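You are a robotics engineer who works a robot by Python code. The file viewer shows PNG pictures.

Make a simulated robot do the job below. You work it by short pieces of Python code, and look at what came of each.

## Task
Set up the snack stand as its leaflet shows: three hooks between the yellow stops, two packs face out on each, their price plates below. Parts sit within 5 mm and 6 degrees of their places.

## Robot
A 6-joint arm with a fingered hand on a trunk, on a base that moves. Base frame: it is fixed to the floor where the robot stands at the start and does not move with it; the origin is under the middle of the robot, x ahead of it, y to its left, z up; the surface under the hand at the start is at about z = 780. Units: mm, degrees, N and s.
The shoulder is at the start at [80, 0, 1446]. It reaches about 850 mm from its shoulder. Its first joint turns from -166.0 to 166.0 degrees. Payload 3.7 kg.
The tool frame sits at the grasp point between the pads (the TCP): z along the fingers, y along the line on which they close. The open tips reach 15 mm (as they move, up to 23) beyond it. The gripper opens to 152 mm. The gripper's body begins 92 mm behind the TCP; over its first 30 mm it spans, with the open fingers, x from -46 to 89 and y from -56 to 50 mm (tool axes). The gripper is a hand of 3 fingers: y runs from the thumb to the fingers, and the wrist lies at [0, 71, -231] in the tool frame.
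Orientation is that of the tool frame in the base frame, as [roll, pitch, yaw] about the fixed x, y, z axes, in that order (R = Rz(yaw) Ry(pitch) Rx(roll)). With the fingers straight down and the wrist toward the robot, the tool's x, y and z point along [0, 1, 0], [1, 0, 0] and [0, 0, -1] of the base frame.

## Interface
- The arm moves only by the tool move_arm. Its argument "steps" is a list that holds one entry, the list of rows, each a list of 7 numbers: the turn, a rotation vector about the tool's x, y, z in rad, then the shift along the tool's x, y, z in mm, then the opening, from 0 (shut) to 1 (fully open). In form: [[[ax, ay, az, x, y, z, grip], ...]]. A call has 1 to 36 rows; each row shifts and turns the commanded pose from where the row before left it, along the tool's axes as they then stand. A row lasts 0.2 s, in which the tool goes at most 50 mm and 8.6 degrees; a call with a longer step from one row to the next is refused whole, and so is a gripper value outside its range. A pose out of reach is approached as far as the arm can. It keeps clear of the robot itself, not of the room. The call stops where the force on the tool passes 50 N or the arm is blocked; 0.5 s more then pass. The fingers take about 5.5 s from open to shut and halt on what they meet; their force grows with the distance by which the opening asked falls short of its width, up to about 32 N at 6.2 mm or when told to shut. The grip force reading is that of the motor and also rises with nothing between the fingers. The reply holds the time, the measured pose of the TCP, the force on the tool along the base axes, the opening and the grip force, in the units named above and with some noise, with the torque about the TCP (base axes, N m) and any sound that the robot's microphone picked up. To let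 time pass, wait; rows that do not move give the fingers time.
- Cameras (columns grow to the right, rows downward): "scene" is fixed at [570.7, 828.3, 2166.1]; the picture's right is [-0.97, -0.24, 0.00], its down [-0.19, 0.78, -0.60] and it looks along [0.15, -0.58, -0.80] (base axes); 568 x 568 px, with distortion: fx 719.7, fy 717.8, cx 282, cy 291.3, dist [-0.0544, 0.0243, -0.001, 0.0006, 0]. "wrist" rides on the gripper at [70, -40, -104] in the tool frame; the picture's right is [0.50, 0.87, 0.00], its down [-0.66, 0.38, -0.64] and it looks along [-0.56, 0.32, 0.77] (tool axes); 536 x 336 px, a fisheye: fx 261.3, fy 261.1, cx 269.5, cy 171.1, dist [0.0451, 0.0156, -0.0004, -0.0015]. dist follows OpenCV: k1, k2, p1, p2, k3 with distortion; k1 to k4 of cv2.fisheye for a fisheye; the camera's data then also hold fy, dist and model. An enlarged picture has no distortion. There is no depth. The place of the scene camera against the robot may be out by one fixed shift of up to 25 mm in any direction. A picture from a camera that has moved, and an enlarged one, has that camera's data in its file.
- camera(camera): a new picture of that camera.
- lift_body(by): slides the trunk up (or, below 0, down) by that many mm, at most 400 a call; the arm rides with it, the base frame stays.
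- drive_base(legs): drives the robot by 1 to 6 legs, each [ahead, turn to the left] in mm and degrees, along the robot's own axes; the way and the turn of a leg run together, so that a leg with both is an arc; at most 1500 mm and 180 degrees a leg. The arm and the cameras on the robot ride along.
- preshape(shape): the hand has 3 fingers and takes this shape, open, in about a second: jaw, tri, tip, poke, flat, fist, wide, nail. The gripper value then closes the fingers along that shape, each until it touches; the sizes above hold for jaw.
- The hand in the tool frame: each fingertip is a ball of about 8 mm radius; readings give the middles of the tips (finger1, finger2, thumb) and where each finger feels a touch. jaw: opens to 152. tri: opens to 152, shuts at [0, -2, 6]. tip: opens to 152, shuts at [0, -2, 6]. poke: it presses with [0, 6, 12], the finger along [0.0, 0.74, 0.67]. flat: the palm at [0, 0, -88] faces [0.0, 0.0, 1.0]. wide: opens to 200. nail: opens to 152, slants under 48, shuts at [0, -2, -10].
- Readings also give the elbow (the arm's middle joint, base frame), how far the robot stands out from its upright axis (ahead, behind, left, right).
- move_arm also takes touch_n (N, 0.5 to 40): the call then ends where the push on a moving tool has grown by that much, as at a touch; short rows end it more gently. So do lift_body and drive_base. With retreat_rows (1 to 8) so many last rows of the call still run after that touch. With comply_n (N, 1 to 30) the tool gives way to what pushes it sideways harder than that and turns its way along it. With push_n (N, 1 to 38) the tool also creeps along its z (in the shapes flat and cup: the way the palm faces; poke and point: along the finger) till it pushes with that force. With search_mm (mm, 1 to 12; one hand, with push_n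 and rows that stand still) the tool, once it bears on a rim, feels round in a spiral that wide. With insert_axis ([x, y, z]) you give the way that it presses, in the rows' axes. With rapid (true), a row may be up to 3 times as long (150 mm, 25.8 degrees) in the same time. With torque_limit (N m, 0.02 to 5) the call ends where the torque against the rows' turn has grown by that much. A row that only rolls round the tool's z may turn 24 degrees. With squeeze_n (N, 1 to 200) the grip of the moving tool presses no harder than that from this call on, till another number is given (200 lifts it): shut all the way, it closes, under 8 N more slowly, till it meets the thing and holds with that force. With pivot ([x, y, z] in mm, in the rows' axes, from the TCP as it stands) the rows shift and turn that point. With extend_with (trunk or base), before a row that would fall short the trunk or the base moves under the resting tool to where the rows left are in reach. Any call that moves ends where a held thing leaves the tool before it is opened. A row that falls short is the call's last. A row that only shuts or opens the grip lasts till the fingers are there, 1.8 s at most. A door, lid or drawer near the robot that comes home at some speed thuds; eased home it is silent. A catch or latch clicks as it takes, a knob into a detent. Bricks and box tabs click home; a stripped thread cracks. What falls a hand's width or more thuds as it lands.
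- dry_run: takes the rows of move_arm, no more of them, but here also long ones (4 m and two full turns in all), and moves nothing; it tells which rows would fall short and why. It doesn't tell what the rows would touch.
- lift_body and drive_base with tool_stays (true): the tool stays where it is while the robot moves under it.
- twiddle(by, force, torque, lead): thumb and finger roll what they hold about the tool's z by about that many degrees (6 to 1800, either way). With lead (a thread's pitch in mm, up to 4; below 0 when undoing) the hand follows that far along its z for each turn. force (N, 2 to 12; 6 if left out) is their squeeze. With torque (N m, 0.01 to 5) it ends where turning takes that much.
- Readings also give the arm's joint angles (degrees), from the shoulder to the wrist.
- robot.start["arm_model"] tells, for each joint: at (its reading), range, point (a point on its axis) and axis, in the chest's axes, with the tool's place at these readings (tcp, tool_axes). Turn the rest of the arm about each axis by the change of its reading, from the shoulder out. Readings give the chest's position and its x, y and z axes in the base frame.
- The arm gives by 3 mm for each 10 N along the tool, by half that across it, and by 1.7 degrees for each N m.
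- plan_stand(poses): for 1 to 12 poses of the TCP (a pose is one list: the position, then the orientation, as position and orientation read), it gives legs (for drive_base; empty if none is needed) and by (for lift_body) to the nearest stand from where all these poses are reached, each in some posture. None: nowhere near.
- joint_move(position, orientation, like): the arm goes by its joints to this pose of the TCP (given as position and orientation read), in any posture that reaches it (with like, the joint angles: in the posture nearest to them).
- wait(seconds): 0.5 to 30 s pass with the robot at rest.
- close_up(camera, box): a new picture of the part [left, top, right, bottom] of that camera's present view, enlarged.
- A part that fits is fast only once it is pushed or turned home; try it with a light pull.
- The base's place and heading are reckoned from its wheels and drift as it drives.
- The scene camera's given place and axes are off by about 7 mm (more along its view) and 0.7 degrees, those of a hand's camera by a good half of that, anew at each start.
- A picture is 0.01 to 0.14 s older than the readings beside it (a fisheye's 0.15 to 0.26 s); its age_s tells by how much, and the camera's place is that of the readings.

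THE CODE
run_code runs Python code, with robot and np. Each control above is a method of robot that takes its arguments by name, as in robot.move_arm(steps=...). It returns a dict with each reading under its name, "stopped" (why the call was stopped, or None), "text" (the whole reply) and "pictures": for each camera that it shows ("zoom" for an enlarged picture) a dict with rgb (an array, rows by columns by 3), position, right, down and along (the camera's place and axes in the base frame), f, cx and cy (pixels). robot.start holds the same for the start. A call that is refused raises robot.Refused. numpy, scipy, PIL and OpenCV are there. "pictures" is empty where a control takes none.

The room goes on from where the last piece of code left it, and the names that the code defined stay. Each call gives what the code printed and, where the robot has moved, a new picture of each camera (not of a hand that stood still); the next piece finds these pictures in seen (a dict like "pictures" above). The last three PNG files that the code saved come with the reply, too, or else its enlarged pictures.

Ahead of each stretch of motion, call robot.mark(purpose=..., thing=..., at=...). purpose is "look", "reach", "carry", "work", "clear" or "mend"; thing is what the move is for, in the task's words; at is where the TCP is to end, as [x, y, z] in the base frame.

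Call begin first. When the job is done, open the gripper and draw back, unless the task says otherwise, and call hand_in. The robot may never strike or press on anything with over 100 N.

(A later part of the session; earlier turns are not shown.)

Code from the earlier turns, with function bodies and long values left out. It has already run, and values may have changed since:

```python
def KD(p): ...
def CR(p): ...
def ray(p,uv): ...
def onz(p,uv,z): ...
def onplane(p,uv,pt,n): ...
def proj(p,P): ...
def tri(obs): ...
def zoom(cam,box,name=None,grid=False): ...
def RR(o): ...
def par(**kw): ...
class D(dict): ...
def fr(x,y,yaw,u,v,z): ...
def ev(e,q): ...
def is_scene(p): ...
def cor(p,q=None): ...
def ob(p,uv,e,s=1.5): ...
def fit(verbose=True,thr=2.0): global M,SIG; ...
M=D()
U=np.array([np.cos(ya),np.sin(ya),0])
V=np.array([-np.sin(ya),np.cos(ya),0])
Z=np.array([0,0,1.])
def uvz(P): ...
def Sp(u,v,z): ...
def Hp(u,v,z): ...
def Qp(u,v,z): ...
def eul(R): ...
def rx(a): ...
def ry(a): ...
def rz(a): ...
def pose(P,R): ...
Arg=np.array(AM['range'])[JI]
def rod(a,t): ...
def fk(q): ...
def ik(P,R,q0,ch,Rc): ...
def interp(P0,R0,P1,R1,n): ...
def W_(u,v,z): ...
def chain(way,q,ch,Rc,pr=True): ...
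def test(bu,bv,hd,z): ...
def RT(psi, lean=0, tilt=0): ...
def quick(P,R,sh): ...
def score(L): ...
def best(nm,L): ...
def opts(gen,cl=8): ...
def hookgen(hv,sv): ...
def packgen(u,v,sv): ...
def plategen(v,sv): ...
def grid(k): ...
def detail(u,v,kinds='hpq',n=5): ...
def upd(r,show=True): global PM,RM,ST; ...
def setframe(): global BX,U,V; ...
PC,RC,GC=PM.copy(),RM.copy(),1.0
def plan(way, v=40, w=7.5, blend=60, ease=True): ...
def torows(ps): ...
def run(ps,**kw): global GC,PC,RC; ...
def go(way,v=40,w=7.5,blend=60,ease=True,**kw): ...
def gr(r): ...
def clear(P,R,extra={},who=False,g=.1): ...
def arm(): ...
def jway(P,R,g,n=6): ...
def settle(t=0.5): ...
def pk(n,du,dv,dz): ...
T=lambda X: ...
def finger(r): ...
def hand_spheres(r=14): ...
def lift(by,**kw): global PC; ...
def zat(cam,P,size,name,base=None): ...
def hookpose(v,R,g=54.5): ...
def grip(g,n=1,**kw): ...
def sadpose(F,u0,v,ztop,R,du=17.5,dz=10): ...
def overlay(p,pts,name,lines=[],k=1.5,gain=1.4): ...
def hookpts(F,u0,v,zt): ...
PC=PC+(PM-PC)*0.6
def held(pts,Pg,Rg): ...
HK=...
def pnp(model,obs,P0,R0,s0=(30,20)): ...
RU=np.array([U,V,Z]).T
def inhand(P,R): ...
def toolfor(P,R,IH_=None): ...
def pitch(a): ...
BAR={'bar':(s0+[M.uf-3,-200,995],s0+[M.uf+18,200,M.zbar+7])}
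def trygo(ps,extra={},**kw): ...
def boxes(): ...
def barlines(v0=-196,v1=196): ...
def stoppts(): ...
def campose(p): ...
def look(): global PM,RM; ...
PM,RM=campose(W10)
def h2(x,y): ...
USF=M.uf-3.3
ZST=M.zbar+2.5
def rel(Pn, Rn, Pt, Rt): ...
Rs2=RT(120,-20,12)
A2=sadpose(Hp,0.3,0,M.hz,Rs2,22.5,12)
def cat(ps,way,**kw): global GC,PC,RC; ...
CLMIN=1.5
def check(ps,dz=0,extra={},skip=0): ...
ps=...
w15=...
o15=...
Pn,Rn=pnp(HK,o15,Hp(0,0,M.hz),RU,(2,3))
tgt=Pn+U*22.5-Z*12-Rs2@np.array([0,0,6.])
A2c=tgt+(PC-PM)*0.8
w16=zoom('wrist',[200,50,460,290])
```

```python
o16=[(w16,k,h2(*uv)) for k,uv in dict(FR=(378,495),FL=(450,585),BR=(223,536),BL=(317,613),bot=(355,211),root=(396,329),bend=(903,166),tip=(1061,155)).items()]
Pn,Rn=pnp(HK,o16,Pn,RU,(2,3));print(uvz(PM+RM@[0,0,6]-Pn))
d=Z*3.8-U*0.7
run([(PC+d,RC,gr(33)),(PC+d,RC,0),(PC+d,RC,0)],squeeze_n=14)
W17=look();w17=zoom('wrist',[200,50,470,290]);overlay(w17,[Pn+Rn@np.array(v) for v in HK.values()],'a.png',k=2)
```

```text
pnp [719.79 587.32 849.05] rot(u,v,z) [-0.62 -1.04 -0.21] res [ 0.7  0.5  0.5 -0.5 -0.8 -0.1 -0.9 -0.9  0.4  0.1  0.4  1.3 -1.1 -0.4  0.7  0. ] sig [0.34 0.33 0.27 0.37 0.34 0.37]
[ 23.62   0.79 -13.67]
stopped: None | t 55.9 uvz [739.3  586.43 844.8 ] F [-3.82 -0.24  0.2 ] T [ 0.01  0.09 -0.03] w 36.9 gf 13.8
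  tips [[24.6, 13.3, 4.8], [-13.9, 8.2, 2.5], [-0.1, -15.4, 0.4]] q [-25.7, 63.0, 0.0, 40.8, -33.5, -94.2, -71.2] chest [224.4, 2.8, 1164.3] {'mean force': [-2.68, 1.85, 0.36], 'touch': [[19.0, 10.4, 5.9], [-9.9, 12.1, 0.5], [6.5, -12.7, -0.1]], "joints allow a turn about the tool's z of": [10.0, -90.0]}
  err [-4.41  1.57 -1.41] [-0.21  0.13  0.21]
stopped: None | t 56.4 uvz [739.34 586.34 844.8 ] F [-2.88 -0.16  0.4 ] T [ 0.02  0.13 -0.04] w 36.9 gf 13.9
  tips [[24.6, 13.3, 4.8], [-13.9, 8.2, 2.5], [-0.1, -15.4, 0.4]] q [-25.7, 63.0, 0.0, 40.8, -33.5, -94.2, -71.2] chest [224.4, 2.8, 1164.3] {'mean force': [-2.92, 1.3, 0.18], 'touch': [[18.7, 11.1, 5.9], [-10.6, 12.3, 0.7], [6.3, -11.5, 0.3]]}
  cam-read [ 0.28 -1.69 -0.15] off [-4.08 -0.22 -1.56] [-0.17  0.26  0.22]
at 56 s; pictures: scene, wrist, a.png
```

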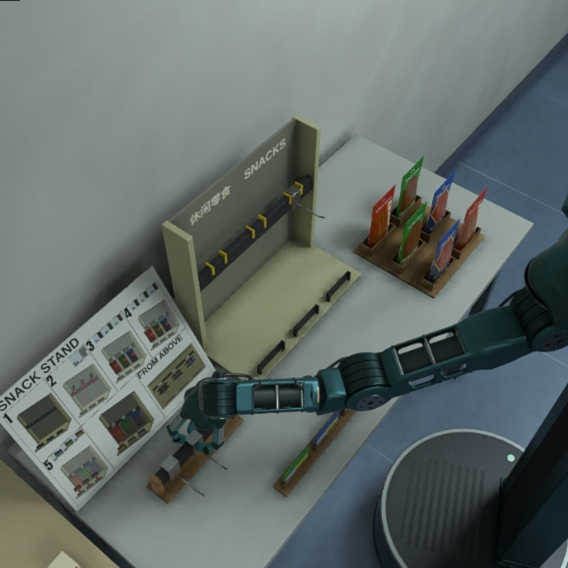

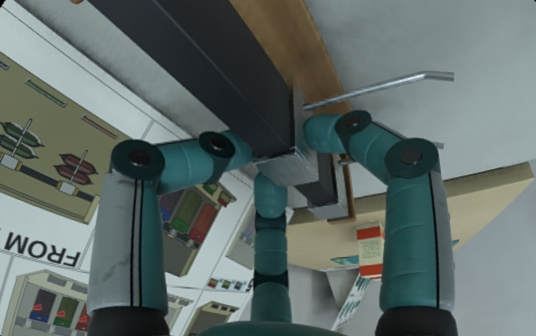

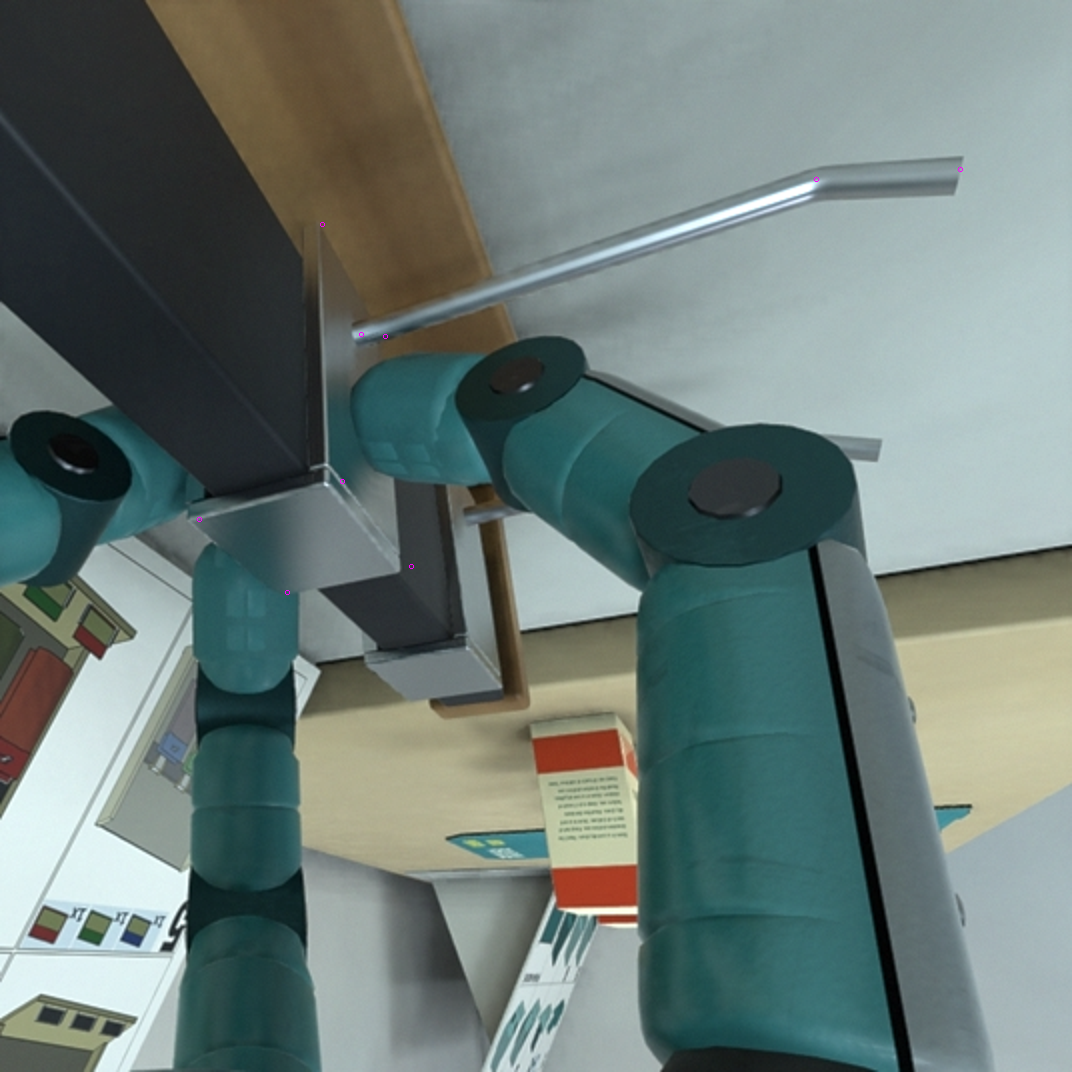

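```python
o17=[(w17,k,h2(*uv)) for k,uv in dict(FR=(330,481),FL=(401,571),BR=(189,521),BL=(277,593),bot=(319,226),root=(355,334),bend=(819,183),tip=(958,175)).items()]
Pn,Rn=pnp(HK,o17,Pn,RU,(2,3))
print(uvz(PM+np.array(ST['fingertips'])@RM.T-Pn));print(uvz(PM+np.array(ST['touch'])@RM.T-Pn))
```

```text
pnp [720.98 586.05 849.69] rot(u,v,z) [-0.06 -0.22 -0.1 ] res [ 0.3  0.8  0.7 -1.  -0.7 -0.9  0.7  0.4 -0.6 -0.9  0.4  0.9 -1.9  0.6  1.3  0. ] sig [0.38 0.34 0.3  0.4  0.38 0.41]
[[ -7.76  -0.63 -15.41]
 [ 25.85  12.7   -1.06]
 [ 27.31 -13.72  -8.23]]
[[ -1.55   0.76 -14.81]
 [ 20.57  13.85   0.23]
 [ 19.94 -13.62  -9.61]]
at 56 s; pictures: none, as the robot has not moved
```

```python
robot.mark(purpose='mend',thing='second hook',at=list(PC-Z*3.5+U))
print(uvz(PM+RM@[0,0,6]-Pn))
grip(gr(33))
d=-Z*3.2+U*1.8+V*0.3
run([(PC+d,RC,gr(33)),(PC+d,RC,gr(33)),(PC+d,RC,0),(PC+d,RC,0)],squeeze_n=14)
W18=look();w18=zoom('wrist',[200,50,470,290]);overlay(w18,[Pn+Rn@np.array(v) for v in HK.values()],'a.png',k=2)
print(uvz(PM+np.array(ST['fingertips'])@RM.T-Pn))
```

```text
[ 19.78   0.64 -10.56]
stopped: None | t 57.8 uvz [740.98 586.07 845.4 ] F [-0.02  0.54  0.2 ] T [-0.02 -0.03  0.01] w 48.5 gf 0.0
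  tips [[30.7, 17.3, 5.7], [-28.4, 16.0, 5.8], [0.1, -32.8, 5.3]] q [-25.7, 63.0, 0.0, 40.9, -33.7, -94.0, -71.1] chest [224.9, 2.5, 1164.3] {'mean force': [-1.26, 0.53, 0.0], "joints allow a turn about the tool's z of": [10.0, -90.0]}
  err [-2.72  1.21 -0.81] [-0.11 -0.04  0.21]
stopped: None | t 61.2 uvz [741.87 586.02 841.6 ] F [-2.42  0.8   0.1 ] T [ 0.04  0.03 -0.03] w 10.8 gf 14.6
  tips [[27.5, 16.0, 6.0], [-6.4, 3.3, 5.9], [-0.2, -5.4, 4.8]] q [-25.6, 63.3, 0.0, 39.4, -33.6, -93.1, -70.6] chest [224.7, 2.6, 1164.3] {'mean force': [-0.63, 0.36, -0.09], 'touch': [[21.9, 13.2, 5.9], None, None], "joints allow a turn about the tool's z of": [10.0, -90.0]}
  err [-3.63  0.86 -1.41] [-0.16  0.05  0.21]
stopped: None | t 61.7 uvz [741.96 586.06 841.7 ] F [-1.87  0.28 -0.3 ] T [-0.03  0.05  0.02] w 10.7 gf 14.1
  tips [[27.5, 16.0, 6.0], [-6.4, 3.3, 5.9], [-0.2, -5.4, 4.8]] q [-25.6, 63.3, 0.0, 39.4, -33.6, -93.1, -70.6] chest [224.7, 2.7, 1164.3] {'mean force': [-2.31, 1.2, -0.11], 'touch': [[21.2, 12.8, 7.3], None, None]}
  cam-read [-0.24 -0.66  0.6 ] off [-3.78  0.24 -0.7 ] [-0.01 -0.03  0.17]
[[ -9.22   1.42 -19.49]
 [ 25.25   7.08  -9.97]
 [ 24.82  -3.29 -12.72]]
at 62 s; pictures: scene, wrist, a.png
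```

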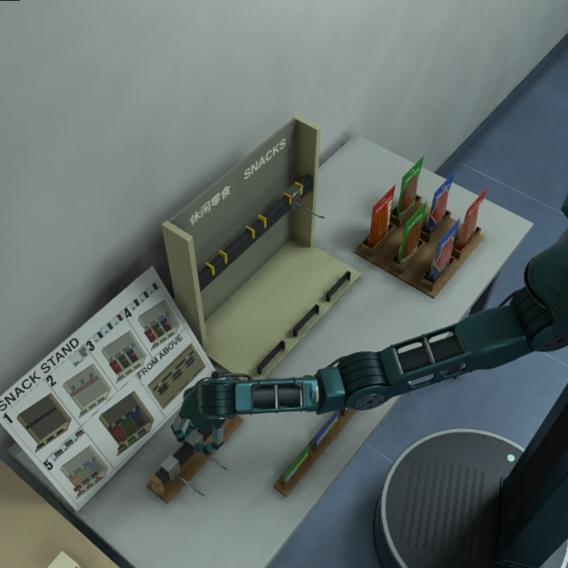

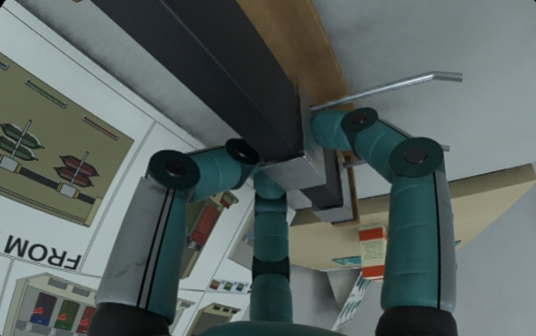

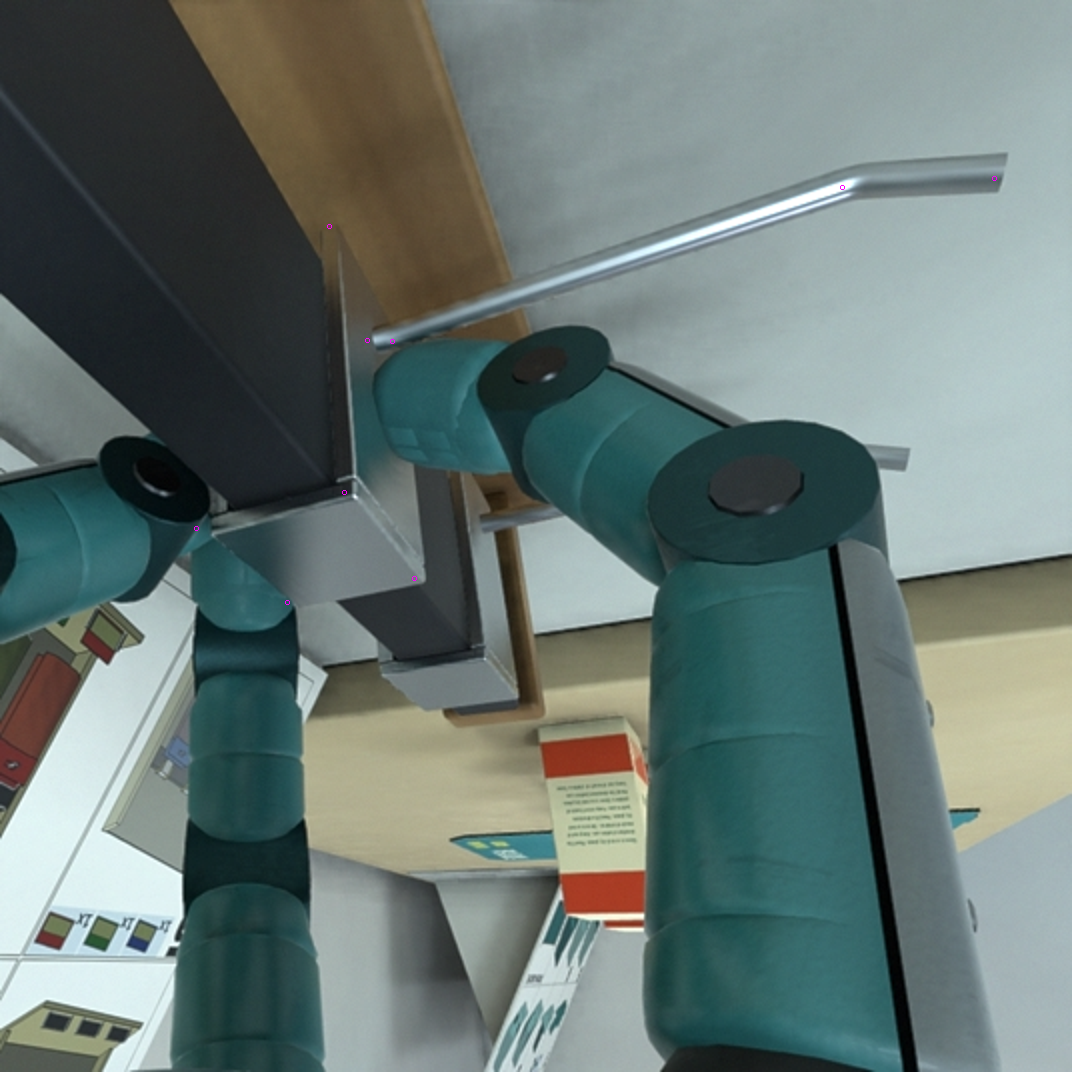

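```python
d=-U*2.2
run([(PC+d/2,RC,0),(PC+d,RC,0),(PC+d,RC,0),(PC+d,RC,0),(PC+d,RC,0)],squeeze_n=24)
W18=look();w18=zoom('wrist',[200,50,470,290]);overlay(w18,[Pn+Rn@np.array(v) for v in HK.values()],'a.png',k=2)
print(uvz(PM+np.array(ST['fingertips'])@RM.T-Pn))
```

```text
stopped: None | t 63.1 uvz [741.3 586.1 842.1] F [ 2.09  0.47 -0.3 ] T [ 0.    0.02 -0.03] w 10.8 gf 16.8
  tips [[25.8, 15.1, 4.5], [-6.4, 3.3, 5.9], [-0.2, -5.4, 4.8]] q [-25.7, 63.0, 0.0, 40.2, -33.7, -93.5, -70.7] chest [224.6, 1.7, 1165.0] {'mean force': [1.02, -0.7, 0.15], 'touch': [[21.3, 11.9, 6.3], None, None], "joints allow a turn about the tool's z of": [10.0, -90.0]}
  err [-2.01  0.93 -0.91] [-0.16  0.05  0.11]
stopped: None | t 63.6 uvz [741.44 586.27 842.2 ] F [2.82 0.02 0.9 ] T [ 0.04 -0.   -0.03] w 10.7 gf 24.2
  tips [[25.8, 15.1, 4.5], [-6.4, 3.3, 5.9], [-0.2, -5.4, 4.8]] q [-25.7, 63.0, 0.0, 40.2, -33.7, -93.4, -70.7] chest [224.6, 1.6, 1165.0] {'mean force': [2.46, -0.87, 0.34], 'touch': [[22.4, 11.8, 6.8], None, None]}
  cam-read [ 1.12 -1.67 -0.64] off [-0.74 -0.56 -1.45] [-0.05 -0.16  0.06]
[[ -6.77   0.22 -18.5 ]
 [ 26.11   6.26 -10.71]
 [ 25.67  -4.11 -13.46]]
at 64 s; pictures: scene, wrist, a.png
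```

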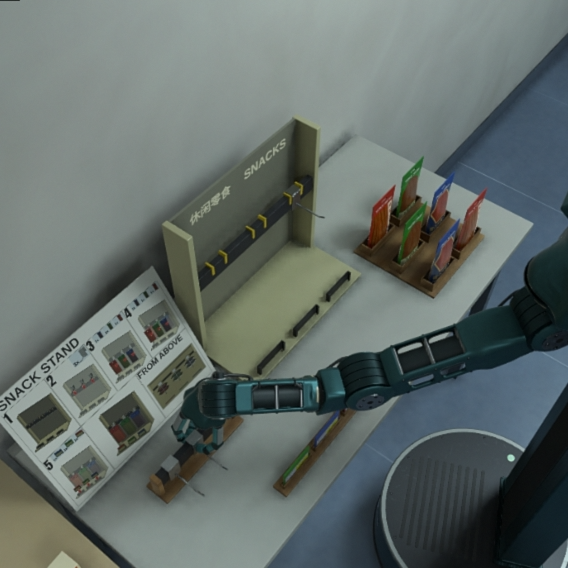

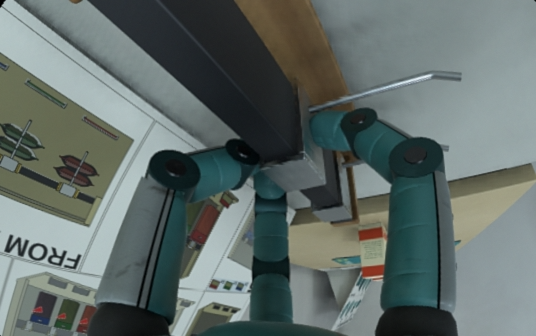

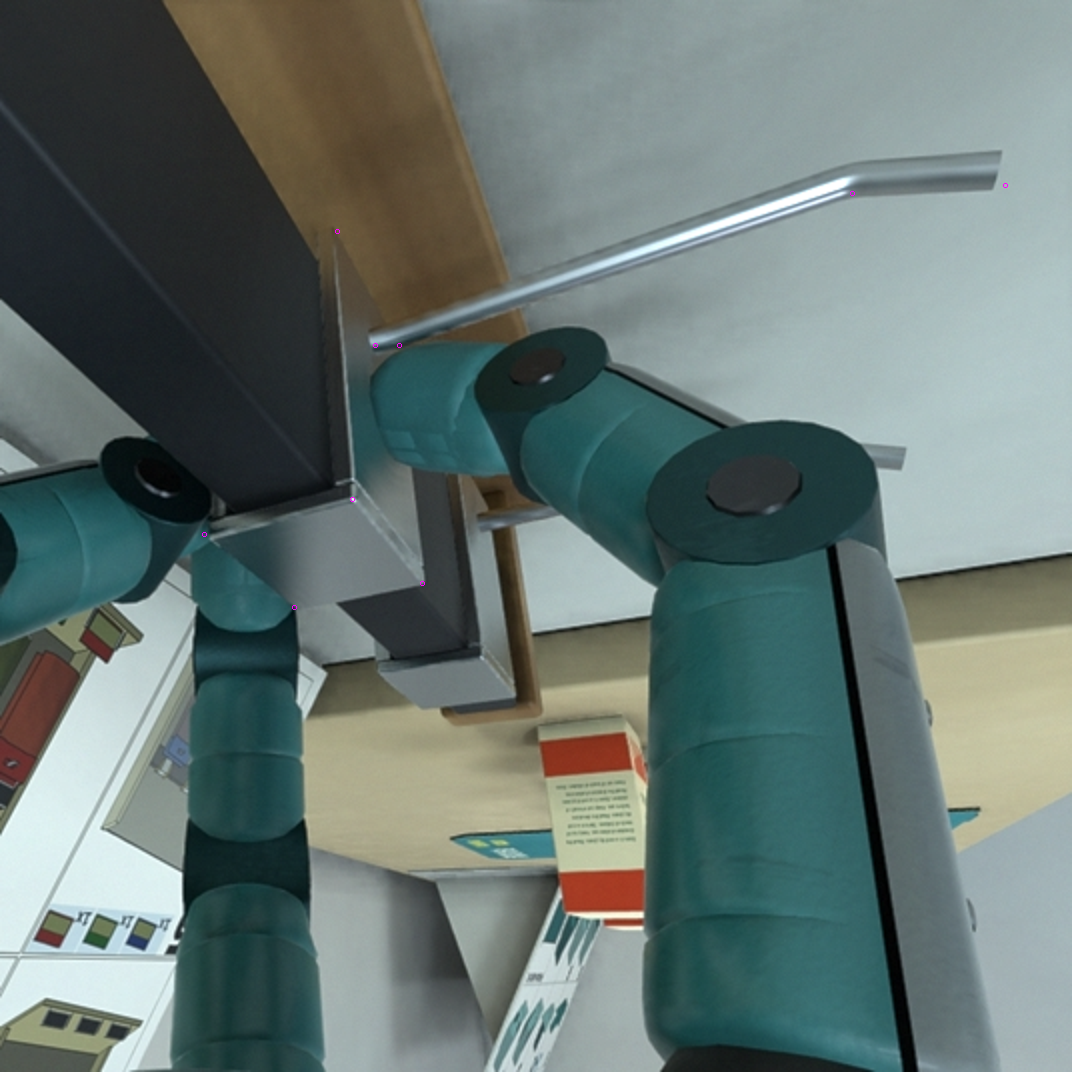

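```python
robot.mark(purpose='carry',thing='second hook',at=list(sadpose(Sp,USF,0,ZST,Rs2,23,12)))
IH=inhand(Pn,Rn)
go([(PC+U*0.8+Z*2,RC,0),(PC+U*0.8+Z*58,RC,0)],v=12,blend=2)
W19=look();w19=zoom('wrist',[200,50,470,290]);overlay(w19,[PM+RM@(IH[0]+IH[1]@np.array(v)) for v in HK.values()],'a.png',k=2)
```

```text
rows 7 ikerr 0.0 margin (14.4, 6) minelbow 41 clear (38.6, 'table', 0, 0) elbowz 1043 qend [ -25.   67.   45.  -34. -101.  -76.]
stopped: None | t 65.3 uvz [742.91 586.91 901.  ] F [-0.59 -0.15 -0.6 ] T [-0.01  0.01  0.  ] w 10.5 gf 24.3
  tips [[25.8, 15.1, 4.5], [-5.4, 3.2, 6.8], [0.5, -4.8, 5.7]] q [-25.7, 66.8, 0.0, 44.5, -34.2, -100.1, -75.3] chest [224.3, 1.9, 1165.0] {'touch': [[21.8, 12.2, 5.9], None, None], "joints allow a turn about the tool's z of": [20.0, -90.0]}
  err [-1.2   1.74 -0.01] [-0.06 -0.13  0.21]
stopped: None | t 65.8 uvz [742.95 586.82 900.8 ] F [ 0.37  0.16 -0.4 ] T [-0.02 -0.01  0.01] w 10.5 gf 24.3
  tips [[25.8, 15.1, 4.5], [-5.4, 3.2, 6.8], [0.5, -4.8, 5.7]] q [-25.7, 66.8, 0.0, 44.5, -34.2, -100.1, -75.3] chest [224.3, 1.9, 1165.0] {'mean force': [0.17, 0.36, -0.57], 'touch': [[22.6, 12.3, 6.1], None, None]}
  cam-read [-0.29 -0.37 -0.55] off [-1.45  1.28 -0.76] [-0.06 -0.07  0.21]
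at 66 s; pictures: scene, wrist, a.png
```

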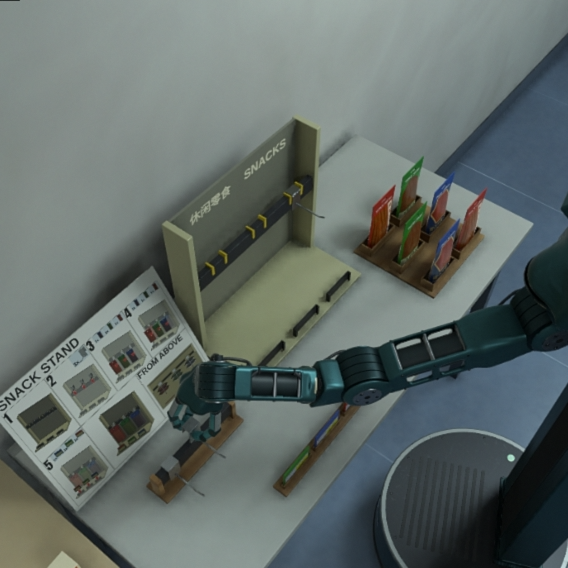

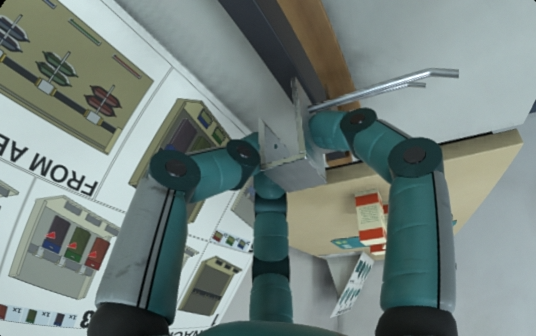

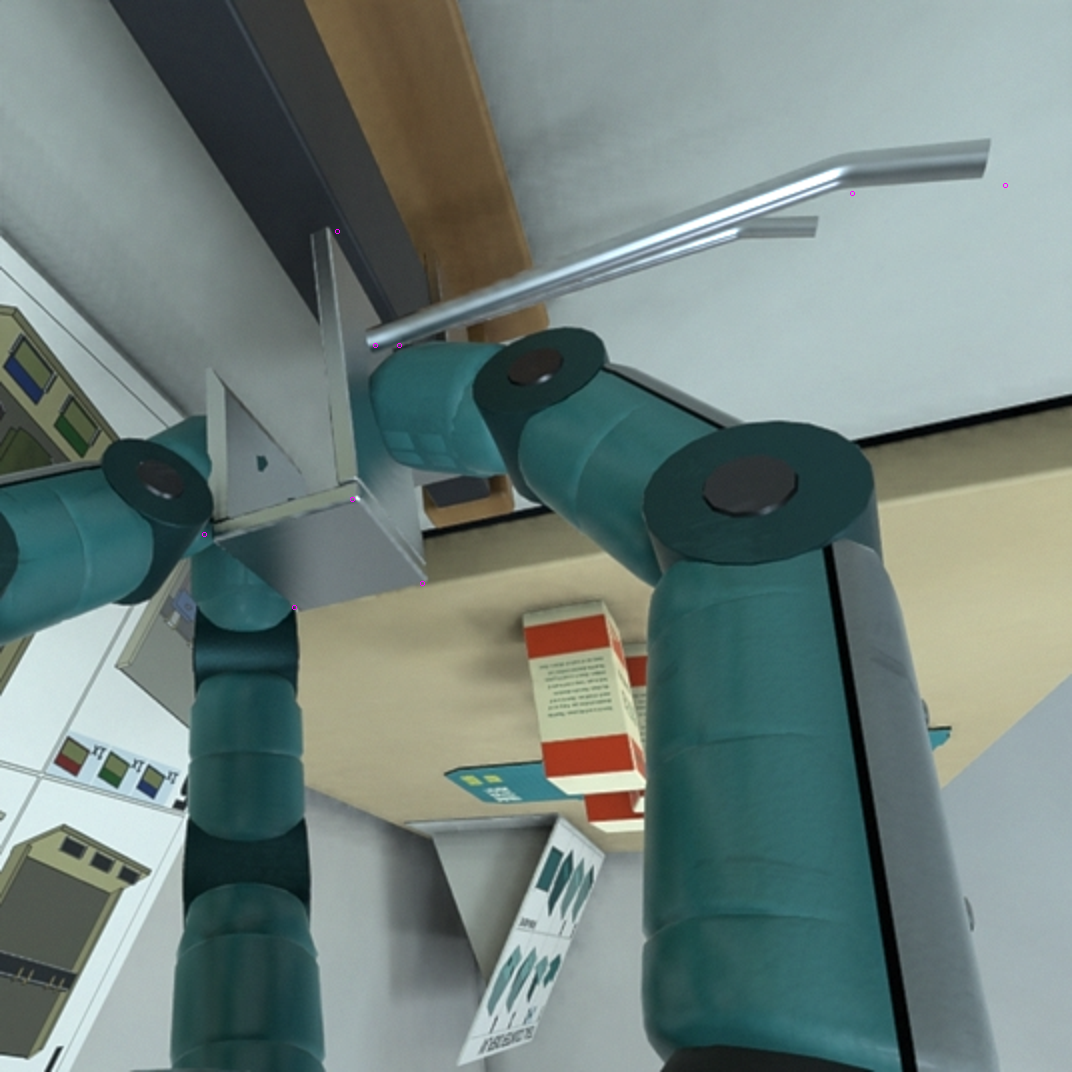

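```python
px19=dict(FR=(359,496),FL=(428,581),BR=(212,538),BL=(303,611),bot=(328,227),root=(369,341),bend=(840,173),tip=(985,158))
Pn,Rn=pnp(HK,[(w19,k,h2(*uv)) for k,uv in px19.items()],Pn+Z*58,RU);IH=inhand(Pn,Rn)
print(clear(*toolfor(Sp(USF,0,ZST),pitch(-3)),who=True,g=0))
OFF=(PC-PM)*0.5
Pa,Ra=toolfor(Sp(USF-40,15,ZST+40),pitch(-3));Pt,Rt=toolfor(Sp(USF-9,0,ZST+36),pitch(-3))
ps=plan([(W_(797,425,965),RT(132,-16,10),0),(Pa+OFF,rz(4)@Ra,0),(Pt+OFF,Rt,0)],v=35,blend=[150,40])
if trygo(ps,BAR):
    W20=look();w20=zoom('wrist',[200,50,470,290]);overlay(w20,[PM+RM@(IH[0]+IH[1]@np.array(v)) for v in HK.values()]+[Sp(M.uf-M.sfu,s,M.zbar-M.sb) for s in(-M.so,-M.si,M.si,M.so)],'a.png',barlines(-60),k=2);sg20=zat('scene',Sp(USF-20,0,ZST),95,'b.png')
```

```text
pnp [719.81 587.5  908.15] rot(u,v,z) [-0.91 -3.17 -0.18] res [ 1.1 -0.2  0.3 -1.  -0.4  0.3 -1.4 -0.8 -0.2  1.3  0.1  0.6 -1.2 -0.3  1.3  0.2] sig [0.38 0.37 0.3  0.4  0.37 0.4 ]
(2.3, 'back', 17)
rows 16 ikerr 0.0 margin (-1.0, 11) minelbow 49 clear (5.9, 'bar', 15, 12) elbowz 1024 qend [  20.   76.   64.  -17. -109. -121.]
would fall short: row 12 (row 12: joint 5 at its end (1 is at the shoulder); short by 33.0 mm and 1.0 degrees; another posture of the arm reaches the last pose; with extend_with the robot looks for a place from which the rows are in reach)
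at 66 s; pictures: scene, wrist
```

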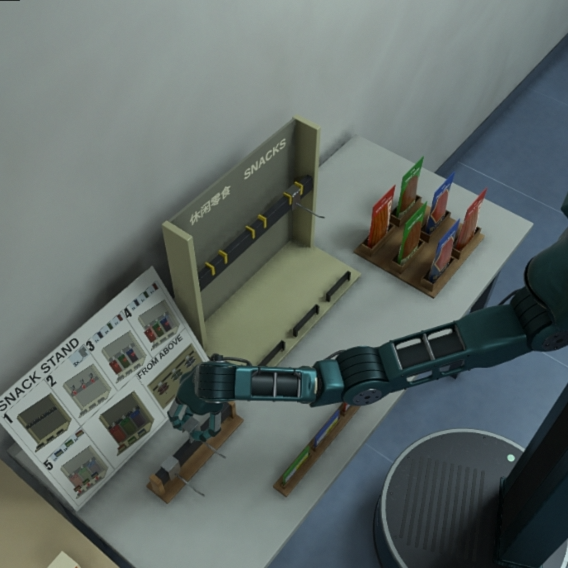

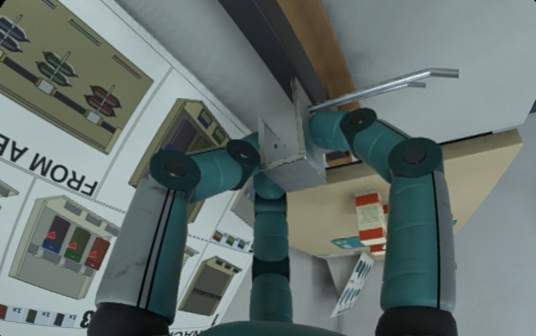

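```python
ps=plan([(W_(797,425,965),RT(134,-16,10),0),(Pa+OFF,rz(11)@Ra,0),(Pt+OFF,Rt,0)],v=35,w=5,blend=[150,40])
if trygo(ps,BAR):
    W20=look();w20=zoom('wrist',[200,50,470,290]);overlay(w20,[PM+RM@(IH[0]+IH[1]@np.array(v)) for v in HK.values()]+[Sp(M.uf-M.sfu,s,M.zbar-M.sb) for s in(-M.so,-M.si,M.si,M.so)],'a.png',barlines(-60),k=2);sg20=zat('scene',Sp(USF-20,0,ZST),95,'b.png')
```

```text
rows 17 ikerr 0.0 margin (0.5, 11) minelbow 49 clear (4.0, 'bar', 15, 12) elbowz 1022 qend [  20.   76.   64.  -17. -109. -121.]
every row is in reach
stopped: None | t 69.7 uvz [ 894.31  184.86 1066.7 ] F [ 0.09  1.56 -0.5 ] T [ 0.02 -0.    0.02] w 10.4 gf 17.0
  tips [[25.9, 15.1, 5.9], [-5.2, 2.8, 5.4], [-0.3, -6.6, 5.2]] q [19.7, 75.6, 0.0, 64.3, -17.2, -108.7, -121.3] chest [224.4, 1.5, 1165.0] {'touch': [[21.8, 11.8, 6.2], None, None], "joints allow a turn about the tool's z of": [20.0, -60.0]}
  err [-0.72  0.74 -0.42] [-0.05  0.17 -0.06]
stopped: None | t 70.2 uvz [ 893.88  185.11 1066.9 ] F [ 0.8  -0.09 -0.4 ] T [ 0.02 -0.    0.  ] w 10.4 gf 16.8
  tips [[25.9, 15.1, 5.9], [-5.2, 2.8, 5.4], [-0.3, -6.6, 5.2]] q [19.6, 75.6, 0.0, 64.5, -17.3, -108.8, -121.3] chest [224.4, 1.6, 1165.0] {'mean force': [0.35, -0.3, -0.6], 'touch': [[21.9, 12.2, 5.6], None, None]}
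  cam-read [-0.03 -1.66 -0.6 ] off [-1.19 -0.68 -0.82] [-0.05  0.01  0.09]
at 70 s; pictures: scene, wrist, a.png, b.png
```

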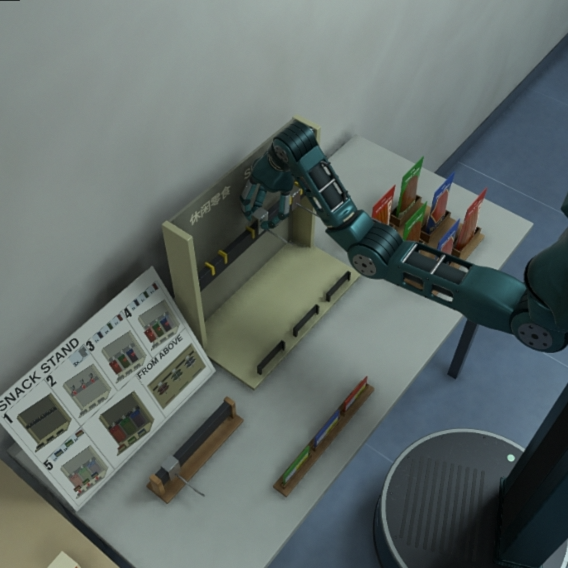

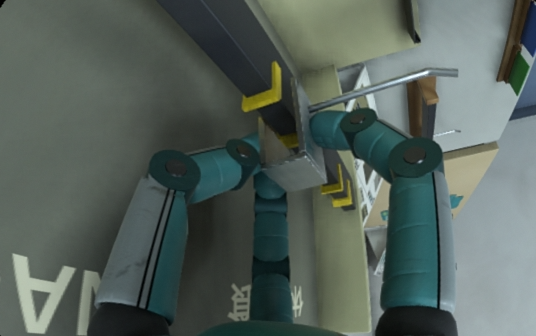

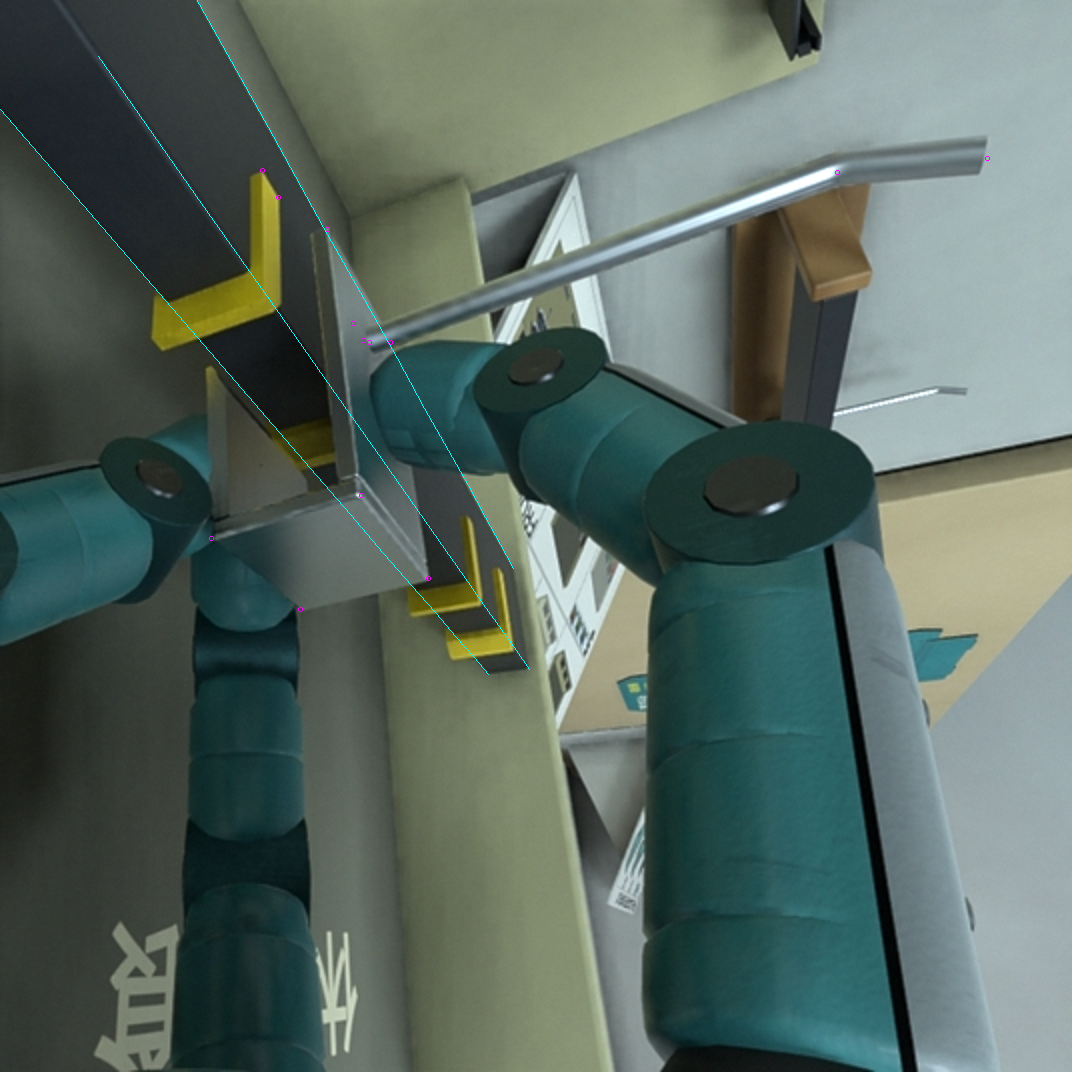

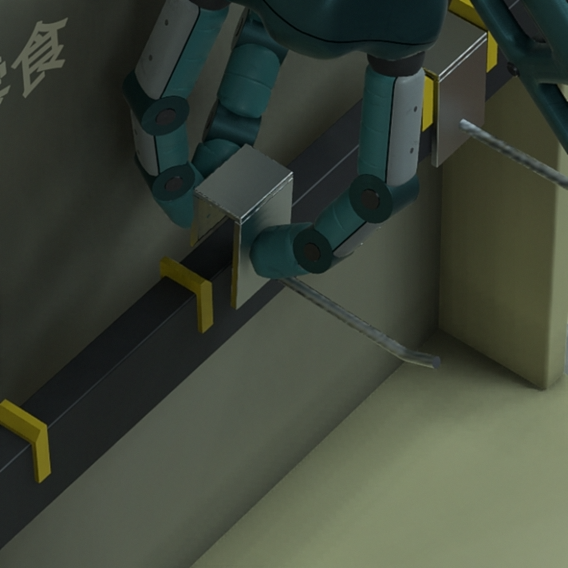

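```python
o=[(w20,k,h2(*uv)) for k,uv in px19.items()];Pn,Rn=pnp(HK,o,Sp(USF-9,0,ZST+36),RU)
Pn2,Rn2=pnp(HK,o+[(sg20,k,uv) for k,uv in dict(FR=(293,171),FL=(241,220),BL=(194,188),BR=(246,144),botL=(237,311),tip=(436,362)).items()],Pn,Rn);print(uvz(Sp(USF,0,ZST)))
def seat(Pn,Rn,v,pt=-3):
    W=[(-5.5,34.5),(-3,33),(-1.5,32),(-0.6,31),(-0.4,29),(-0.3,27),(-0.2,25),(0,22),(0,18),(0.2,14),(0.4,10),(0.5,6),(0.5,3),(0.5,1),(0.5,-0.5),(0.5,-1.5)]
    ps=[(*rel(Pn,Rn,Sp(USF+a,v,ZST+b),pitch(pt)),0) for a,b in W];check(ps);return run(ps,touch_n=5)
seat((Pn+Pn2)/2,Rn2,0)
W21=look();w21=zoom('wrist',[200,50,470,290]);overlay(w21,hookpts(Sp,USF,0,ZST),'a.png',k=2);sg21=zat('scene',Sp(USF-20,0,ZST),95,'b.png')
```

```text
pnp [ 871.02  184.27 1074.29] rot(u,v,z) [-0.05 -2.99  0.09] res [ 1.1 -0.2  0.3 -1.  -0.4  0.3 -1.4 -0.8 -0.2  1.3  0.1  0.6 -1.2 -0.3  1.3  0.2] sig [0.38 0.37 0.29 0.4  0.37 0.4 ]
pnp [ 870.79  183.18 1074.87] rot(u,v,z) [ 0.82 -3.2  -0.02] res [ 0.6 -1.1  0.2 -0.  -1.7 -0.2 -2.2  0.4 -0.4  1.2 -0.   1.  -0.3 -0.6  2.9 -0.6  0.6  1.9 -0.9  0.5 -1.8  1.7 -0.1 -1.4 -1.  -2.9 -0.1  2. ] sig [0.12 0.14 0.12 0.32 0.19 0.2 ]
[ 880.49  185.61 1038.73]
rows 16 ikerr 0.0 margin (7.5, 0) minelbow 60 clear (0.4, 'back', 17, 11) elbowz 1095 qend [  19.   72.   63.  -18. -104. -120.]
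stopped: None | t 73.6 uvz [ 902.63  187.81 1030.9 ] F [-2.29  0.75  1.2 ] T [-0.02  0.11 -0.04] w 10.4 gf 24.4
  tips [[25.9, 15.4, 4.7], [-4.9, 2.3, 5.8], [0.4, -5.4, 4.9]] q [19.2, 72.3, 0.0, 63.0, -17.7, -104.5, -120.1] chest [223.6, 1.8, 1165.2] {'touch': [[21.7, 11.4, 5.4], None, None], "joints allow a turn about the tool's z of": [40.0, -60.0]}
  err [-2.46  1.91  1.21] [-0.02  0.2   0.13]
stopped: None | t 74.1 uvz [ 902.72  187.85 1030.8 ] F [-3.42  0.59  1.3 ] T [-0.01  0.16 -0.05] w 10.4 gf 24.3
  tips [[25.9, 15.4, 4.7], [-4.9, 2.3, 5.8], [0.4, -5.4, 4.9]] q [19.2, 72.3, 0.0, 62.9, -17.7, -104.5, -120.1] chest [223.6, 1.7, 1165.2] {'mean force': [-2.69, 1.17, 1.63], 'touch': [[21.6, 12.2, 5.8], None, None]}
  cam-read [ 0.48  0.32 -0.73] off [-1.88  2.27  0.38] [0.09 0.04 0.09]
at 74 s; pictures: scene, wrist, a.png, b.png
```

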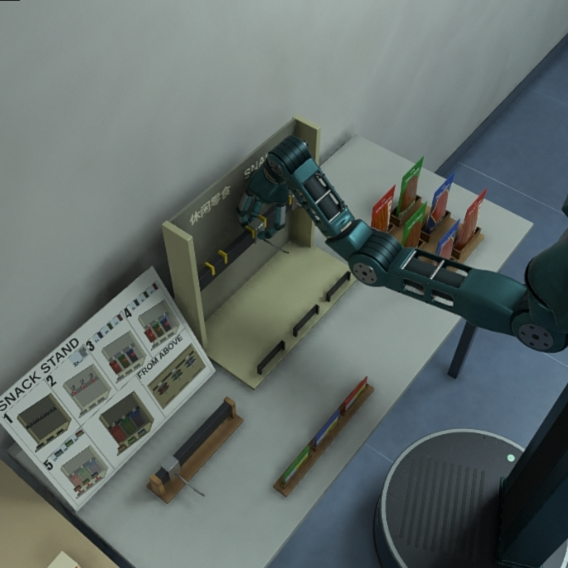

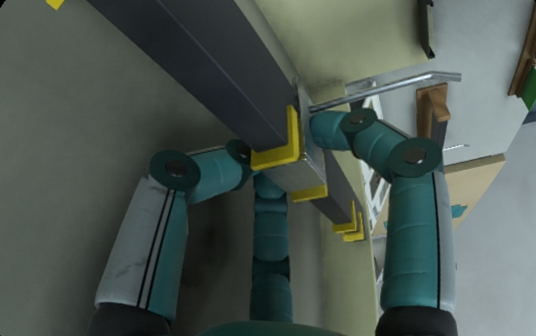

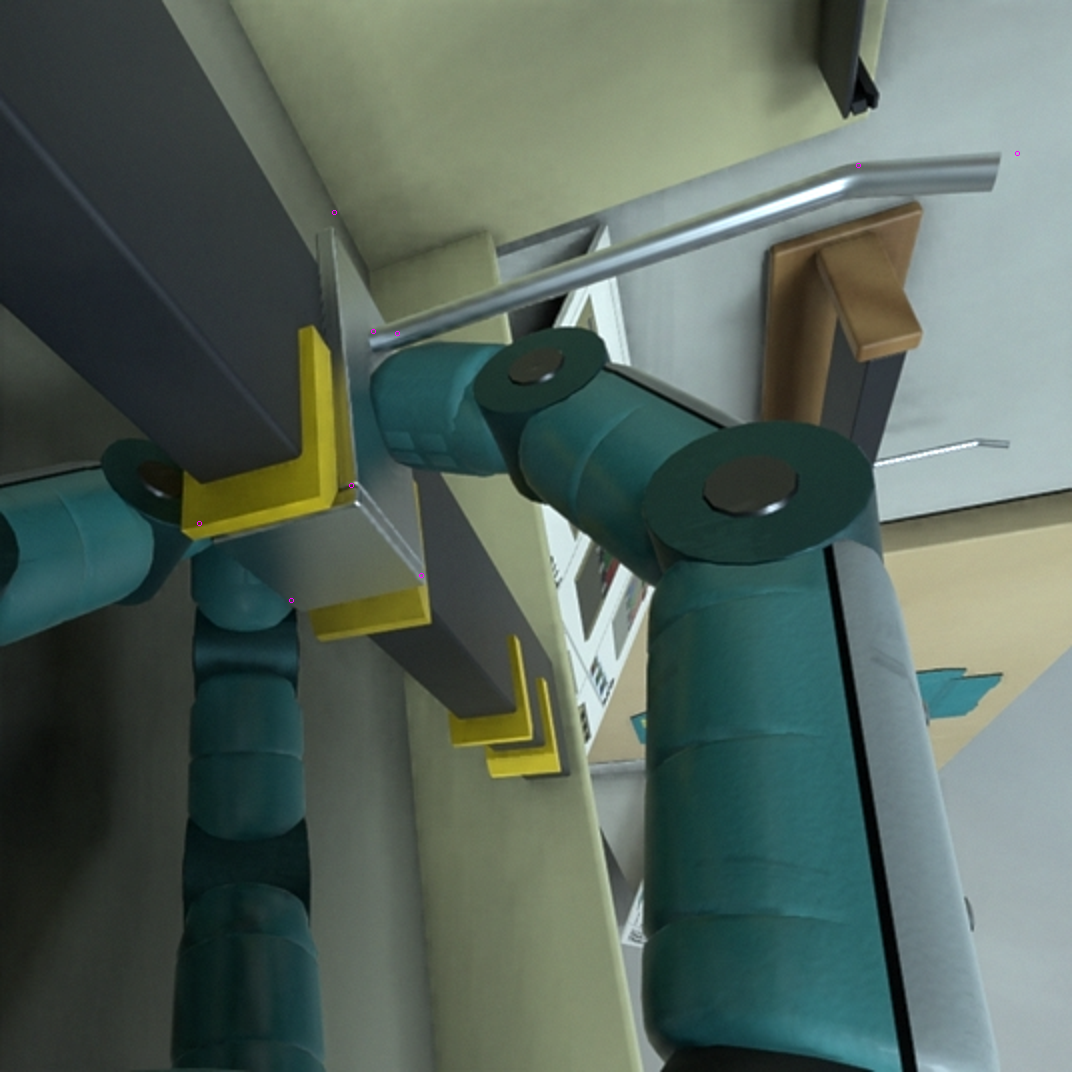

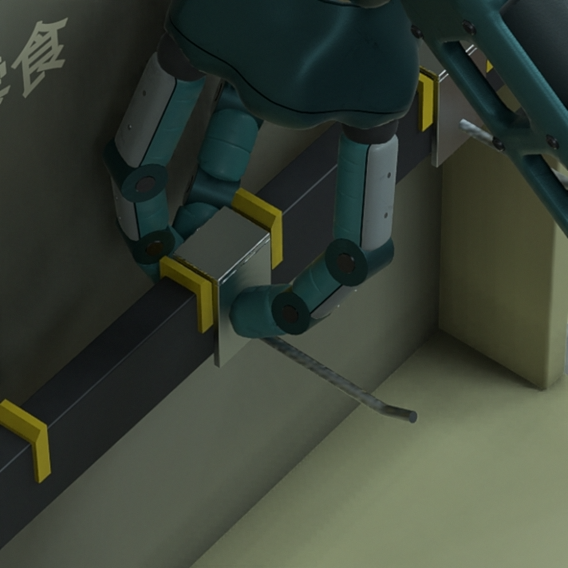

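```python
def release_hook(up,tot=9.3,dv=0):
    return [(PC-U*k*tot/8+Z*z+V*dv*min(1,k/2),RC,gr(28)) for k,z in ((.5,.3),(1,.6),(1.5,.9),(2.3,1.2),(3.5,1.5),(4.8,1.7),(6,1.9),(7.2,2),(8,2.3),(8,3))]+[(PC-U*tot+Z*z+V*dv,RC,gr(28)) for z in np.linspace(6,up,5)]
Rs3=RT(120,-36,13);A3=sadpose(Hp,0.3,M.hp+0.8,M.hz+1,Rs3,23.5,12.5)
robot.mark(purpose='clear',thing='second hook',at=list(PC+Z*40-U*9))
run(release_hook(40,9.6,-1.2))
robot.mark(purpose='reach',thing='third hook',at=list(A3))
ps=plan([(PC-U*45+Z*4+V*30,RT(135,-21,9),gr(28)),(W_(793,440,975),RT(138,-28,10),gr(34)),(A3+Z*52-U*3,RT(120,-36,13),gr(36))],v=38,blend=[30,150])
if trygo(ps,BAR):
    W22=look();w22=zat('wrist',Hp(-20,70,830),200,None);overlay(w22,hookpts(Hp,0,M.hp,M.hz),'a.png',k=2);sg22=zat('scene',Sp(USF-20,0,ZST),95,None);overlay(sg22,hookpts(Sp,USF,0,ZST),'b.png',k=2)
```

```text
stopped: None | t 82.4 uvz [ 894.2   184.38 1069.5 ] F [ 0.15 -0.59 -0.1 ] T [ 0.01 -0.05  0.03] w 42.7 gf 0.1
  tips [[30.4, 17.1, 5.9], [-24.9, 14.0, 5.7], [0.1, -28.1, 5.7]] q [19.3, 76.2, 0.0, 63.8, -18.1, -108.8, -121.6] chest [223.7, 1.3, 1165.9] {"joints allow a turn about the tool's z of": [20.0, -60.0]}
  err [-1.29 -0.32 -0.19] [0.08 0.02 0.03]
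rows 17 ikerr 0.0 margin (-0.4, 3) minelbow 43 clear (5.6, 'bar', 15, 3) elbowz 1005 qend [-26.  65.  43. -24. -87. -67.]
every row is in reach
stopped: None | t 83.9 uvz [ 842.45  247.73 1059.7 ] F [-0.4  -0.83  0.6 ] T [-0.01 -0.02  0.01] w 41.7 gf 0.1
  tips [[24.9, 14.4, 5.5], [-24.9, 14.0, 5.7], [-0.2, -29.6, 7.6]] q [13.5, 67.5, 0.0, 83.9, -15.2, -115.2, -130.0] chest [223.6, 1.1, 1165.9] {'out of reach, approached as far as the arm can': 'row 4 (row 4: joint 5 at its end (1 is at the shoulder); short by 12.0 mm and 0.0 degrees)', "joints allow a turn about the tool's z of": [0.0, -60.0]}
  err [ 102.78 -406.11  166.42] [-16.33  -3.98  10.54]
stopped: None | t 84.4 uvz [ 842.32  247.78 1059.2 ] F [ 0.71 -0.13 -0.8 ] T [-0.03 -0.    0.  ] w 41.7 gf 0.0
  tips [[24.9, 14.4, 5.5], [-24.9, 14.0, 5.7], [-0.2, -29.6, 7.6]] q [13.5, 67.4, 0.0, 84.1, -15.1, -115.2, -130.0] chest [223.7, 1.3, 1165.9] {'mean force': [0.32, -0.15, 0.22]}
  cam-read [ 1.2  -0.13 -0.79] off [ 103.85 -406.18  165.13] [-16.28  -4.03  10.53]
at 84 s; pictures: scene, wrist, a.png, b.png
```

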